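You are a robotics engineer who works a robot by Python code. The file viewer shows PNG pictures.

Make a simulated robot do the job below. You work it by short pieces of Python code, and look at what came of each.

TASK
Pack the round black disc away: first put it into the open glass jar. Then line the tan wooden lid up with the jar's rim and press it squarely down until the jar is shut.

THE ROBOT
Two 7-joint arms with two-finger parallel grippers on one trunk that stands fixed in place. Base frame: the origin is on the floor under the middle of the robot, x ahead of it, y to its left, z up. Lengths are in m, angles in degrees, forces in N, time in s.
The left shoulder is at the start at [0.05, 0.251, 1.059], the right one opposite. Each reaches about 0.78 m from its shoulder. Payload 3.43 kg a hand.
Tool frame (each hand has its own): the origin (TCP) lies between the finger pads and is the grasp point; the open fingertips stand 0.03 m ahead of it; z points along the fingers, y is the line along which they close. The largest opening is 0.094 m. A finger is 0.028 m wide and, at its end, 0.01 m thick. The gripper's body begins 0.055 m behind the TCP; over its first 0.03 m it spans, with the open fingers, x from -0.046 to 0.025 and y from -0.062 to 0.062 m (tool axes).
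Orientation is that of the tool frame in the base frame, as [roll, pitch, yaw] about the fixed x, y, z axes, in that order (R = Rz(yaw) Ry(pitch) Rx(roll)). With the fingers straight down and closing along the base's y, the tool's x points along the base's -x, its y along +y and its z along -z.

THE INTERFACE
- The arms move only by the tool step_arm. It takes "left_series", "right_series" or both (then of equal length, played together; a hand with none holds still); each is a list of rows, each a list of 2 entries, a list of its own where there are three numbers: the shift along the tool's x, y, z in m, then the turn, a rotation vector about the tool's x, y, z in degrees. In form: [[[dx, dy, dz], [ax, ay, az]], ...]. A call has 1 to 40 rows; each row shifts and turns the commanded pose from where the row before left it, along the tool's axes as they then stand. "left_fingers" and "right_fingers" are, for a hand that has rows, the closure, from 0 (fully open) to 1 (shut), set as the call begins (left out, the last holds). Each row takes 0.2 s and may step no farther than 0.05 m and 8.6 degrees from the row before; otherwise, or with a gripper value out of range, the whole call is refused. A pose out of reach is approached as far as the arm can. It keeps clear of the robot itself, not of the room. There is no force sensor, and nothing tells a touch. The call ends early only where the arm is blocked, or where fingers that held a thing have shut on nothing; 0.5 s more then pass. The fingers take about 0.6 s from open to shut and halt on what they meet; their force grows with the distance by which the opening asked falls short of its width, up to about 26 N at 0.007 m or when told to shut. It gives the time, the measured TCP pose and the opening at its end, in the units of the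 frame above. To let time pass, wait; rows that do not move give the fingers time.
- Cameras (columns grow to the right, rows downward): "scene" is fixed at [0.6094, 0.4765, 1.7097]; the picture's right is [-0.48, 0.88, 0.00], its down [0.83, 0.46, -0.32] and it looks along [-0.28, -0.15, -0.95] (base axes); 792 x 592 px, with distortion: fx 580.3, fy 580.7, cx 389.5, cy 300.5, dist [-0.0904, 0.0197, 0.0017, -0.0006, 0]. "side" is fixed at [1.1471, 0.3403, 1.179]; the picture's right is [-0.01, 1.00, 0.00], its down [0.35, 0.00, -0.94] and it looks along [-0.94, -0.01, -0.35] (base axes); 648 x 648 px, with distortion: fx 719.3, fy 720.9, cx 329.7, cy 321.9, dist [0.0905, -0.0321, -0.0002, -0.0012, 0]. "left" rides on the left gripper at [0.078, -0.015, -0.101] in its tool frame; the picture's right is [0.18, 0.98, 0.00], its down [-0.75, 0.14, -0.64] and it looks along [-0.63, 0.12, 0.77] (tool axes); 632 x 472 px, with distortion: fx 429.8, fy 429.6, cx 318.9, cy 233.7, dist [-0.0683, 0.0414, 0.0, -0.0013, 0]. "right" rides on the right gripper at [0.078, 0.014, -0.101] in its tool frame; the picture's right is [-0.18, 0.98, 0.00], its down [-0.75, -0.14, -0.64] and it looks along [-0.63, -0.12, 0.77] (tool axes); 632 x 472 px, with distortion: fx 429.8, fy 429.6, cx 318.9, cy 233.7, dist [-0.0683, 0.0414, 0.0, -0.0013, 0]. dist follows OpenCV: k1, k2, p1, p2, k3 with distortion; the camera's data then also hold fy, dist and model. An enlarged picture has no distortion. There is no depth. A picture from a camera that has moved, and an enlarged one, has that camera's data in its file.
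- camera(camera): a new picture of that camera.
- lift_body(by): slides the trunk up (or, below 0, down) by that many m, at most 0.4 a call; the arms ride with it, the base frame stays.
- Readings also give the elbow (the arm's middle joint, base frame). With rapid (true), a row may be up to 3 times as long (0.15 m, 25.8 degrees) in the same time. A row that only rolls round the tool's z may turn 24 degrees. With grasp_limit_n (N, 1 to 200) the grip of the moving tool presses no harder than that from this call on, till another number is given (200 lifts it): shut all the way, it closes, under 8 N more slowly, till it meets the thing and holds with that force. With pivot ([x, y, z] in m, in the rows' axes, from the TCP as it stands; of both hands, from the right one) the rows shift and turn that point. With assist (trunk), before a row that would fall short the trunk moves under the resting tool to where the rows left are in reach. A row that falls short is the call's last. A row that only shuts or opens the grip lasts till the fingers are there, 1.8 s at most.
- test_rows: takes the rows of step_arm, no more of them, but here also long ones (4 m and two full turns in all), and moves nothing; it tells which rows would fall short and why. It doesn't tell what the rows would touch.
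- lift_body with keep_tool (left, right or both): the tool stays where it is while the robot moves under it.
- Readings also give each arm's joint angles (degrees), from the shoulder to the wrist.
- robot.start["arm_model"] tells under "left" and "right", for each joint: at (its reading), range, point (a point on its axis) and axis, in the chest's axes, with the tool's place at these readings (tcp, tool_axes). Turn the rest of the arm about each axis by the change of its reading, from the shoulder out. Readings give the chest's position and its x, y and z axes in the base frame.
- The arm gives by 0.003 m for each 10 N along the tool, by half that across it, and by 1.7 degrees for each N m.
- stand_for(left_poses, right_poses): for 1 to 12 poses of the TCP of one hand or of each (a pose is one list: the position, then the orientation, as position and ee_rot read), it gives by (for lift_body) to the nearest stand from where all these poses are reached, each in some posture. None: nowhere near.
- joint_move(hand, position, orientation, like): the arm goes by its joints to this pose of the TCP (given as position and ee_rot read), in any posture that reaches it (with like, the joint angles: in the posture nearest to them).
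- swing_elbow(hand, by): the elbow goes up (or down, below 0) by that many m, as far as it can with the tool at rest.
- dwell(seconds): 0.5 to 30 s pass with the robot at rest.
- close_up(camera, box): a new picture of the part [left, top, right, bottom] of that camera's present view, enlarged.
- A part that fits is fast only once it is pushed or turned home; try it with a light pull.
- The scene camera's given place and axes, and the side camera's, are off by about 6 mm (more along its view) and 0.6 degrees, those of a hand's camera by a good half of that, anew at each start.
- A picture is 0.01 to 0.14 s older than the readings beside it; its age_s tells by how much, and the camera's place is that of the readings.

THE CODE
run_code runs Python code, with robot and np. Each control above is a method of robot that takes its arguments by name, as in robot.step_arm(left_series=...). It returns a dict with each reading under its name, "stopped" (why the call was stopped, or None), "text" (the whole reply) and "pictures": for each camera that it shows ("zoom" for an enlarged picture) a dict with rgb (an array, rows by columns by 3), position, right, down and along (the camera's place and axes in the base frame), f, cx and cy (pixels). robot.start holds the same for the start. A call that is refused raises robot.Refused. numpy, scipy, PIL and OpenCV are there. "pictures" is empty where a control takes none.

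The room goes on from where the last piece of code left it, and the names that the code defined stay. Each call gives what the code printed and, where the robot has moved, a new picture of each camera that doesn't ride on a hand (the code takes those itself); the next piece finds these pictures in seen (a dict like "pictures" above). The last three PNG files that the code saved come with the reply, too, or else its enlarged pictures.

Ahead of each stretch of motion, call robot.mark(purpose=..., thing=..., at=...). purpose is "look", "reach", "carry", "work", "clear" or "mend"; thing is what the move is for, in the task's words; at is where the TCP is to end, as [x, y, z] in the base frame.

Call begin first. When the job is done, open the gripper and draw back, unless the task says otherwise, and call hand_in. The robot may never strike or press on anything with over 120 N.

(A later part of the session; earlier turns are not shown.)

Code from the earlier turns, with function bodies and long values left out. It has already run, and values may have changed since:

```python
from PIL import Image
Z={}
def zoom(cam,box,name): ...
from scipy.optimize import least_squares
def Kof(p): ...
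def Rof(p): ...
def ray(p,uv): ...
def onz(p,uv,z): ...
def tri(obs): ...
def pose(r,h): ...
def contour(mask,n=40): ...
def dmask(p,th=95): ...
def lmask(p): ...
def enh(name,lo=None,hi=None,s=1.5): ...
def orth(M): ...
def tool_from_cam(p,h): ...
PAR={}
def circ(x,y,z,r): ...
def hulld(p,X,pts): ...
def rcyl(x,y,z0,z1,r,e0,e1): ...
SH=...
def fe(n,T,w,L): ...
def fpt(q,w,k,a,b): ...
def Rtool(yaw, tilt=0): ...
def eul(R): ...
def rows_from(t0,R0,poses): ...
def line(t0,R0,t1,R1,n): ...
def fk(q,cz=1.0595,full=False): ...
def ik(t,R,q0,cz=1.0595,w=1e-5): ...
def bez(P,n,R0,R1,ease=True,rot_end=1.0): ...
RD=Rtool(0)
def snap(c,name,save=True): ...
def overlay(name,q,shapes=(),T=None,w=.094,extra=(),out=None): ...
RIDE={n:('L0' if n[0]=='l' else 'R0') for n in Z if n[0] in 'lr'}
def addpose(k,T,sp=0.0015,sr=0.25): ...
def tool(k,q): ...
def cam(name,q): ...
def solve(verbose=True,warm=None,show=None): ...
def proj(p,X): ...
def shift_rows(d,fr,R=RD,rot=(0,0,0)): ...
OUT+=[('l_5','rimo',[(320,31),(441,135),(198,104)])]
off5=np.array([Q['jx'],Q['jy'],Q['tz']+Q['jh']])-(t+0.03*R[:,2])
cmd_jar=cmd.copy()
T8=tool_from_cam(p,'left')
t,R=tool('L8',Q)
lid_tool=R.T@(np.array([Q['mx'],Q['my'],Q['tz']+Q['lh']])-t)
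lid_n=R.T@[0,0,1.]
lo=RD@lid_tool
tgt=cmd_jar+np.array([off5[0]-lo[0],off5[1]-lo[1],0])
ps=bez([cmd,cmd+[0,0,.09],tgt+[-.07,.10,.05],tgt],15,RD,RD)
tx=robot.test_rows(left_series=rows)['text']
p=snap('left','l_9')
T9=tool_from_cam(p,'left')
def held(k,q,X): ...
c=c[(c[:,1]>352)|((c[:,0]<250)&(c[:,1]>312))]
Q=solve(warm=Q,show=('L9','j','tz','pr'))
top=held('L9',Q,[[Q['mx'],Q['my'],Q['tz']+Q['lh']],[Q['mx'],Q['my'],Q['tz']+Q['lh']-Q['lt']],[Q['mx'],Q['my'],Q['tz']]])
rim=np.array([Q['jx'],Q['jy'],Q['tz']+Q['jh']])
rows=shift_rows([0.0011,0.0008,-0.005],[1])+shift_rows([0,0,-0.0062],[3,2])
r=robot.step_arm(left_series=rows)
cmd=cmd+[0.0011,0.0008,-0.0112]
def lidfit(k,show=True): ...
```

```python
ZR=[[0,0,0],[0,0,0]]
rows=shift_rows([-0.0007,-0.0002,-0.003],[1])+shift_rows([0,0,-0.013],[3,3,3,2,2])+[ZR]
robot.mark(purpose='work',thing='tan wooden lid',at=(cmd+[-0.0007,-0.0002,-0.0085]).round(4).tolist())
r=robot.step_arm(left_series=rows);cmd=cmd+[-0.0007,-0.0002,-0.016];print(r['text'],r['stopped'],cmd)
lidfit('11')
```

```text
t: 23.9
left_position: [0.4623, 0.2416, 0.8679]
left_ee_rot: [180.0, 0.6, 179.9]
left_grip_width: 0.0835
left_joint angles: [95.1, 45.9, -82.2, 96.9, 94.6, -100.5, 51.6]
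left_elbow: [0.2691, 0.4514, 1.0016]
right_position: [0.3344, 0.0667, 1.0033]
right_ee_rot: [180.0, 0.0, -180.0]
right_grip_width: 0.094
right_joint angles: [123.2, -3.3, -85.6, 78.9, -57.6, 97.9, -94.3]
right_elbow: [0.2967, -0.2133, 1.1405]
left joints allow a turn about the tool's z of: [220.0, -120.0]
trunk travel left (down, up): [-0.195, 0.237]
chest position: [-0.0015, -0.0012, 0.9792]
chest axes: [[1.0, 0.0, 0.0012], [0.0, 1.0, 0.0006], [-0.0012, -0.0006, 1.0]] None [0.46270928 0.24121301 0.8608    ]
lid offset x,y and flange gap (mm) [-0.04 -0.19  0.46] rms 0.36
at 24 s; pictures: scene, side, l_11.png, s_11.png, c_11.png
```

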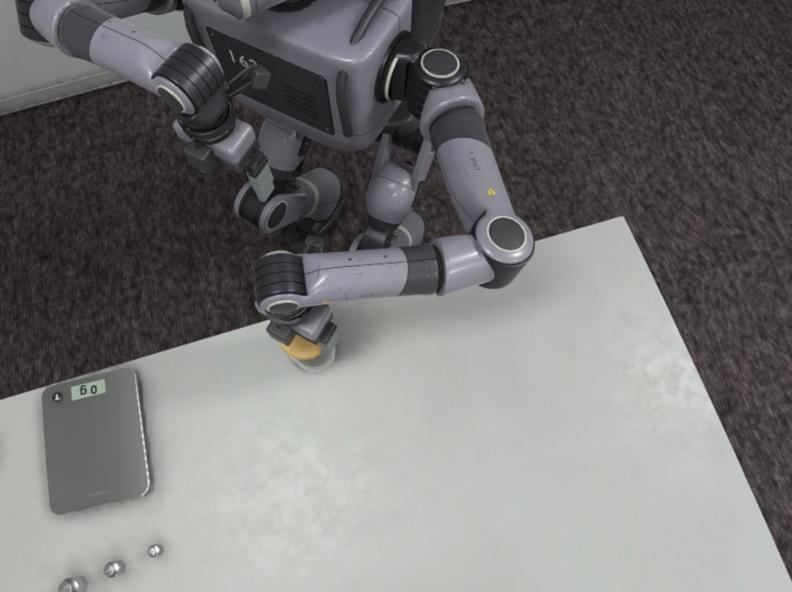

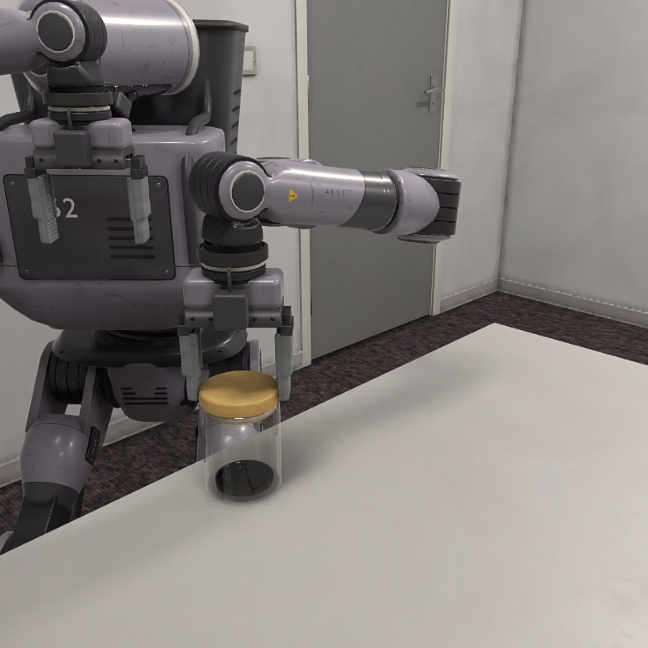

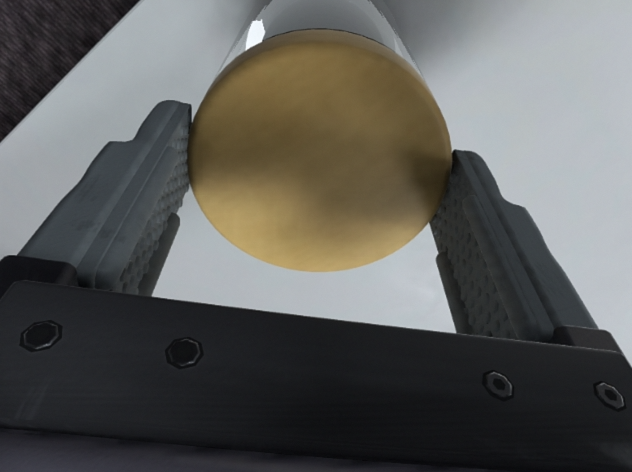

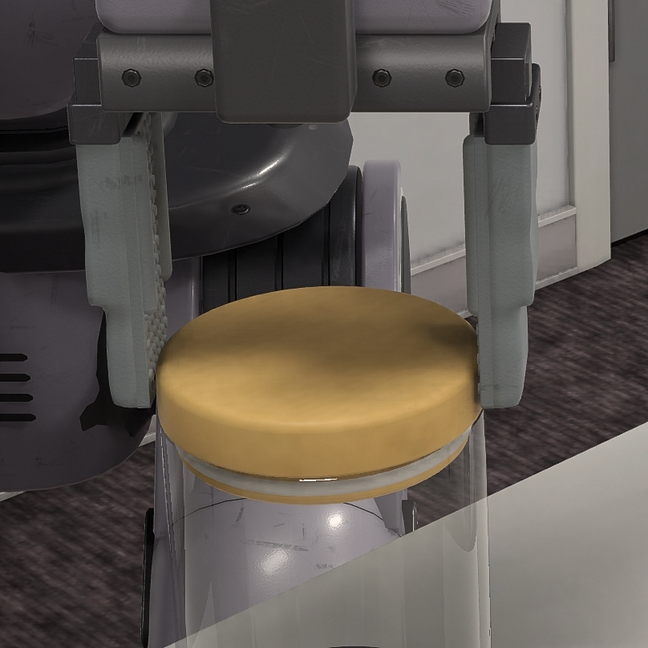

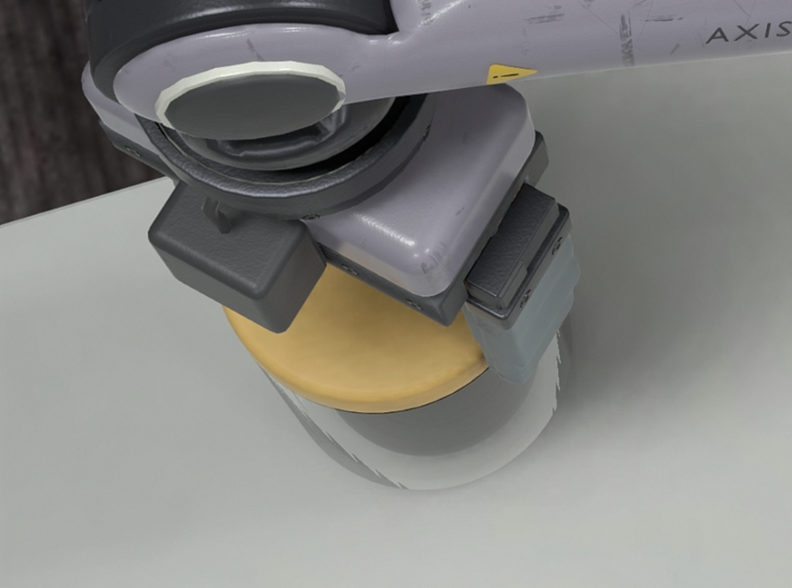

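```python
zoom('side',[186,350,294,458],'s_11z')
rows=shift_rows([0,0,0.0135],[4,4,3,2])
robot.mark(purpose='work',thing='tan wooden lid',at=(cmd+[0,0,0.0135]).round(4).tolist())
r=robot.step_arm(left_series=rows);cmd=cmd+[0,0,0.0135];print(r['left_position'],r['left_ee_rot'],r['left_grip_width'],r['stopped'],cmd)
lidfit('12',False)
zoom('side',[175,370,315,510],'s_12j')
```

```text
s_11z (648, 648, 3) {'position': array([1.1471, 0.3403, 1.179 ]), 'right': array([-0.0082,  1.    ,  0.    ]), 'down': array([ 0.3494,  0.0029, -0.937 ]), 'along': array([-0.9369, -0.0077, -0.3494]), 'f': 4337.1, 'cx': 862.4, 'cy': -168.4, 'age_s': 0.081}
[0.4604, 0.2415, 0.873] [179.9, 0.2, 180.0] 0.0835 None [0.46270928 0.24121301 0.8743    ]
lid offset x,y and flange gap (mm) [-0.91  0.31  5.02] rms 0.36
s_12j (648, 648, 3) {'position': array([1.1471, 0.3403, 1.179 ]), 'right': array([-0.0082,  1.    ,  0.    ]), 'down': array([ 0.3494,  0.0029, -0.937 ]), 'along': array([-0.9369, -0.0077, -0.3494]), 'f': 3344.7, 'cx': 715.5, 'cy': -221.0, 'age_s': 0.079}
at 25 s; pictures: scene, side, s_11z.png, s_12j.png
```

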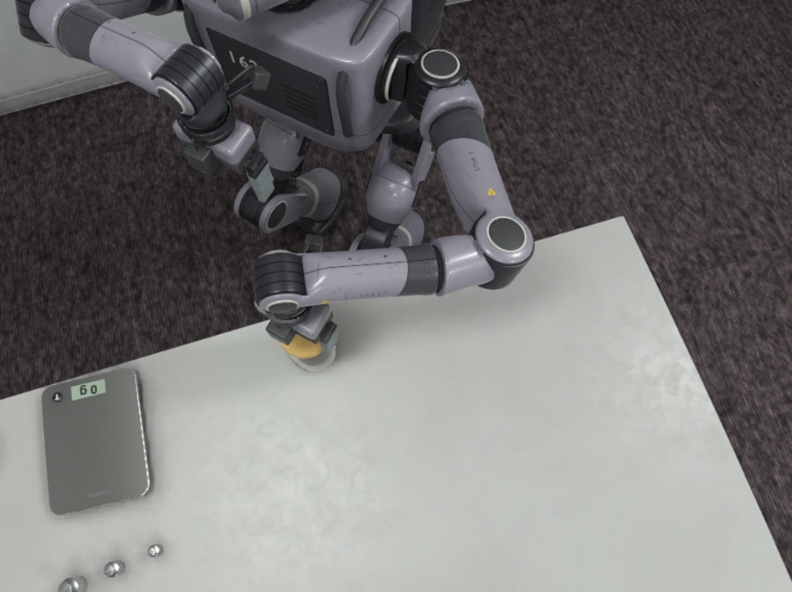

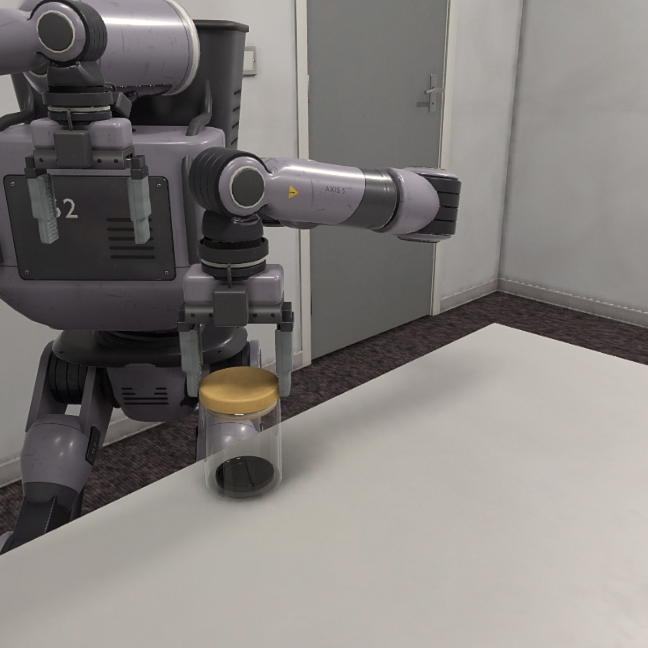

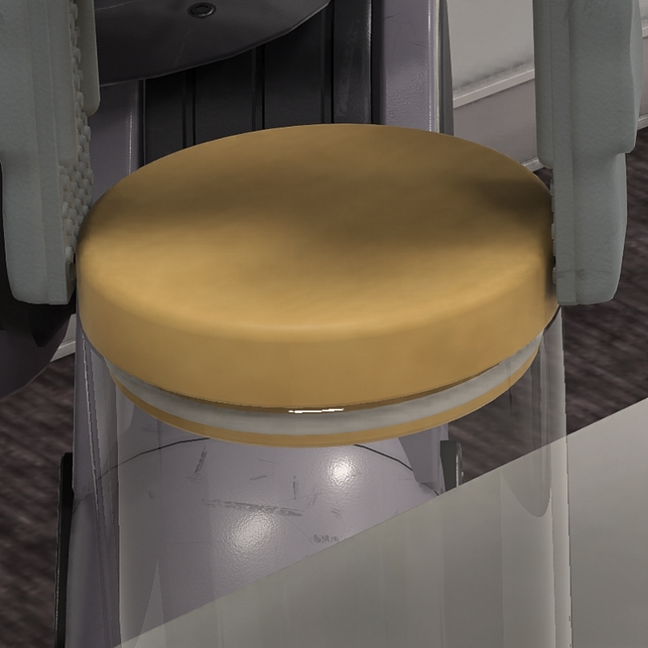

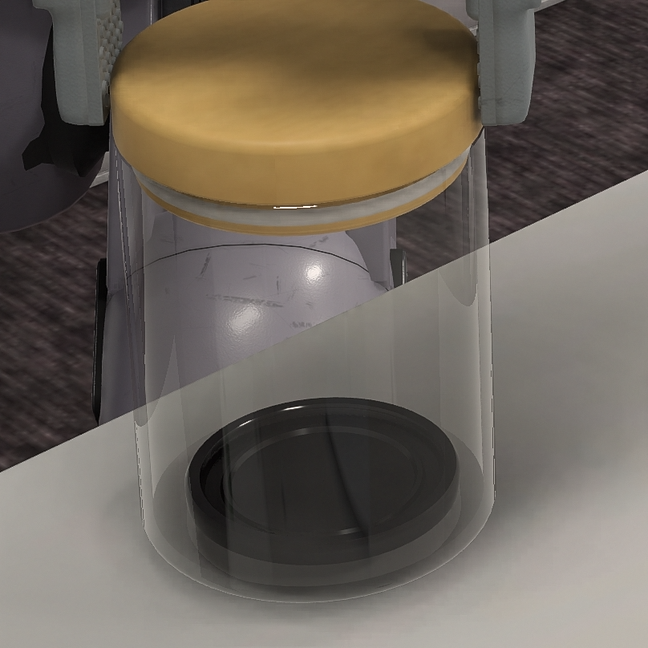

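```python
robot.mark(purpose='work',thing='tan wooden lid',at=(cmd+[0,0,-0.006]).round(4).tolist())
r=robot.step_arm(left_series=shift_rows([0,0,-0.0066],[3,2,1.6]));cmd=cmd+[0,0,-0.0066];print(r['left_position'],r['left_grip_width'],r['stopped'])
v=lidfit('13',False)
assert v[2]<0.0011
tgt=cmd+[-0.04,0.07,0.11]
ps=bez([cmd,cmd+[0,0,.05],cmd+[0,0,.085],tgt],8,RD,RD)
rows=rows_from(cmd,RD,ps);print(np.array([p[0]-cmd for p in ps]).round(4))
tx=robot.test_rows(left_series=rows)['text'];print(tx);assert 'every row' in tx
robot.mark(purpose='clear',thing='tan wooden lid',at=tgt.round(4).tolist())
r=robot.step_arm(left_series=[ZR],left_fingers=0.0);print(r['left_position'],r['left_grip_width'],r['stopped'])
assert r['left_grip_width']>0.092
r=robot.step_arm(left_series=rows);cmd=tgt;print(r['text'])
zoom('side',[165,355,325,515],'s_end');zoom('scene',[242,290,374,389],'c_end')
cs=contour(lmask(Z['s_end']),120);cs=cs[cs[:,1]<cs[:,1].min()+110];cc=contour(lmask(Z['c_end']),60)
def f(v):
    X=rcyl(rim[0]+v[0],rim[1]+v[1],rim[2]+v[2],rim[2]+v[2]+Q['lt'],Q['lr'],0.0005,0.0025)
    return np.r_[hulld(cam('s_end',Q),X,cs),hulld(cam('c_end',Q),X,cc)]
s=least_squares(f,[0,0,0.001],x_scale=1e-3,loss='soft_l1');print('final lid offset, gap mm',(s.x*1e3).round(2),np.sqrt((s.fun**2).mean()))
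```

```text
[0.4598, 0.2409, 0.8686] 0.0835 None
lid offset x,y and flange gap (mm) [-1.52  0.65  0.85] rms 0.42
[[-0.      0.      0.0074]
 [-0.0002  0.0004  0.0253]
 [-0.0023  0.004   0.0513]
 [-0.0084  0.0148  0.0744]
 [-0.0184  0.0322  0.0913]
 [-0.0301  0.0527  0.103 ]
 [-0.0375  0.0656  0.1084]
 [-0.04    0.07    0.11  ]]
every row is in reach
[0.4612, 0.2413, 0.8674] 0.0942 None
t: 28.6
left_position: [0.4226, 0.3123, 0.9769]
left_ee_rot: [179.9, 0.3, 180.0]
left_grip_width: 0.0942
left_joint angles: [119.6, 55.3, -93.9, 96.1, 109.3, -108.1, 43.3]
left_elbow: [0.2116, 0.4853, 1.0707]
right_position: [0.335, 0.0675, 1.0033]
right_ee_rot: [180.0, -0.1, 179.9]
right_grip_width: 0.094
right_joint angles: [123.3, -3.3, -85.6, 78.8, -57.6, 98.0, -94.4]
right_elbow: [0.2967, -0.2133, 1.1405]
left joints allow a turn about the tool's z of: [210.0, -130.0]
trunk travel left (down, up): [-0.195, 0.237]
chest position: [-0.0004, -0.0016, 0.9786]
chest axes: [[1.0, 0.0, 0.0], [0.0, 1.0, 0.0], [0.0, 0.0, 1.0]]
s_end (648, 648, 3) {'position': array([1.1471, 0.3403, 1.179 ]), 'right': array([-0.0082,  1.    ,  0.    ]), 'down': array([ 0.3494,  0.0029, -0.937 ]), 'along': array([-0.9369, -0.0077, -0.3494]), 'f': 2927.9, 'cx': 666.5, 'cy': -132.7, 'age_s': 0.074}
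c_end (588, 792, 3) {'position': array([0.6094, 0.4765, 1.7097]), 'right': array([-0.4836,  0.8753,  0.    ]), 'down': array([ 0.8303,  0.4587, -0.3165]), 'along': array([-0.277 , -0.1531, -0.9486]), 'f': 3425.8, 'cx': 880.0, 'cy': 62.5, 'age_s': 0.075}
final lid offset, gap mm [-1.82  0.59  0.85] 5.063371991775469
at 29 s; pictures: scene, side, s_end.png, c_end.png
```

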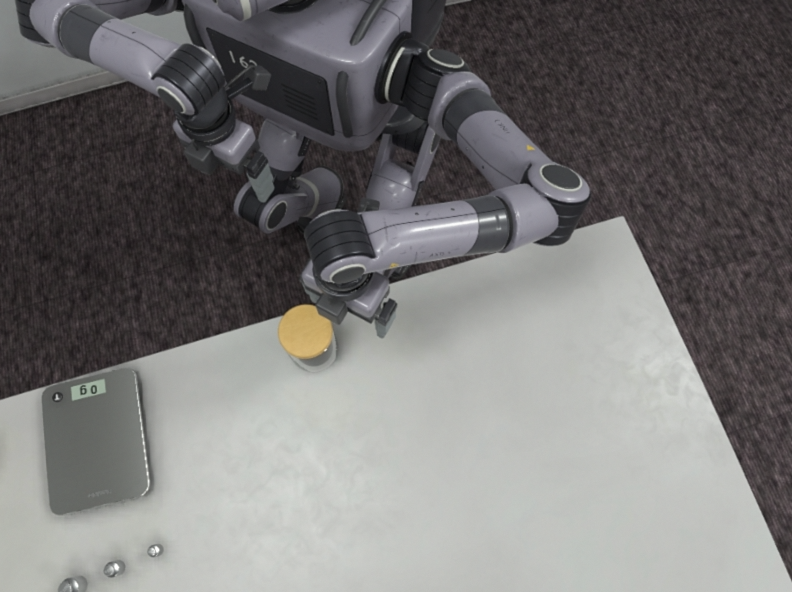

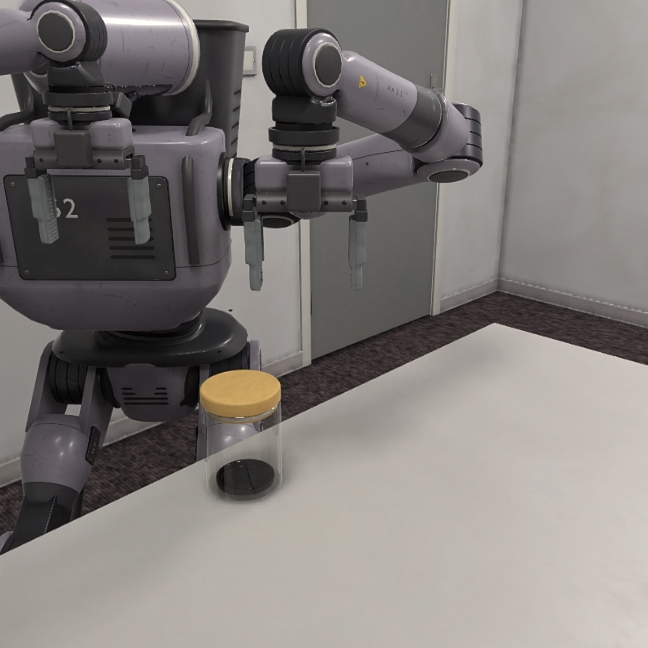

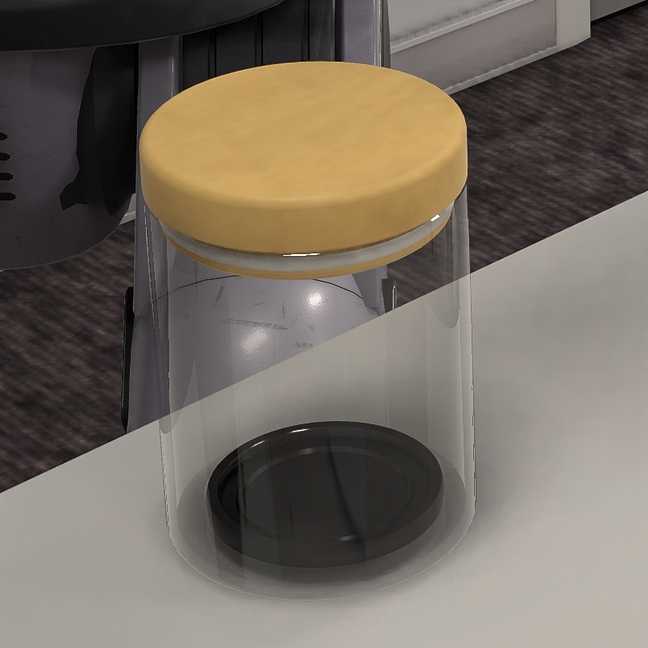

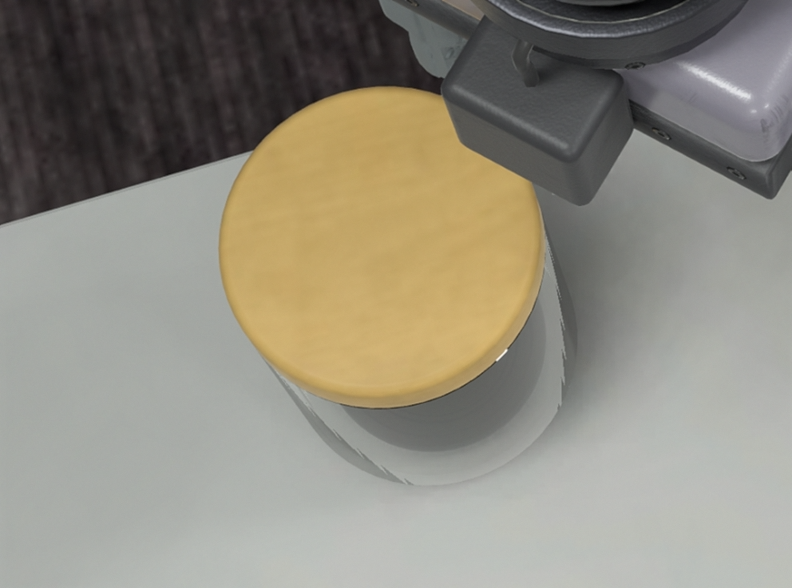

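Request:
hand_in()

```text
Handed in.
```

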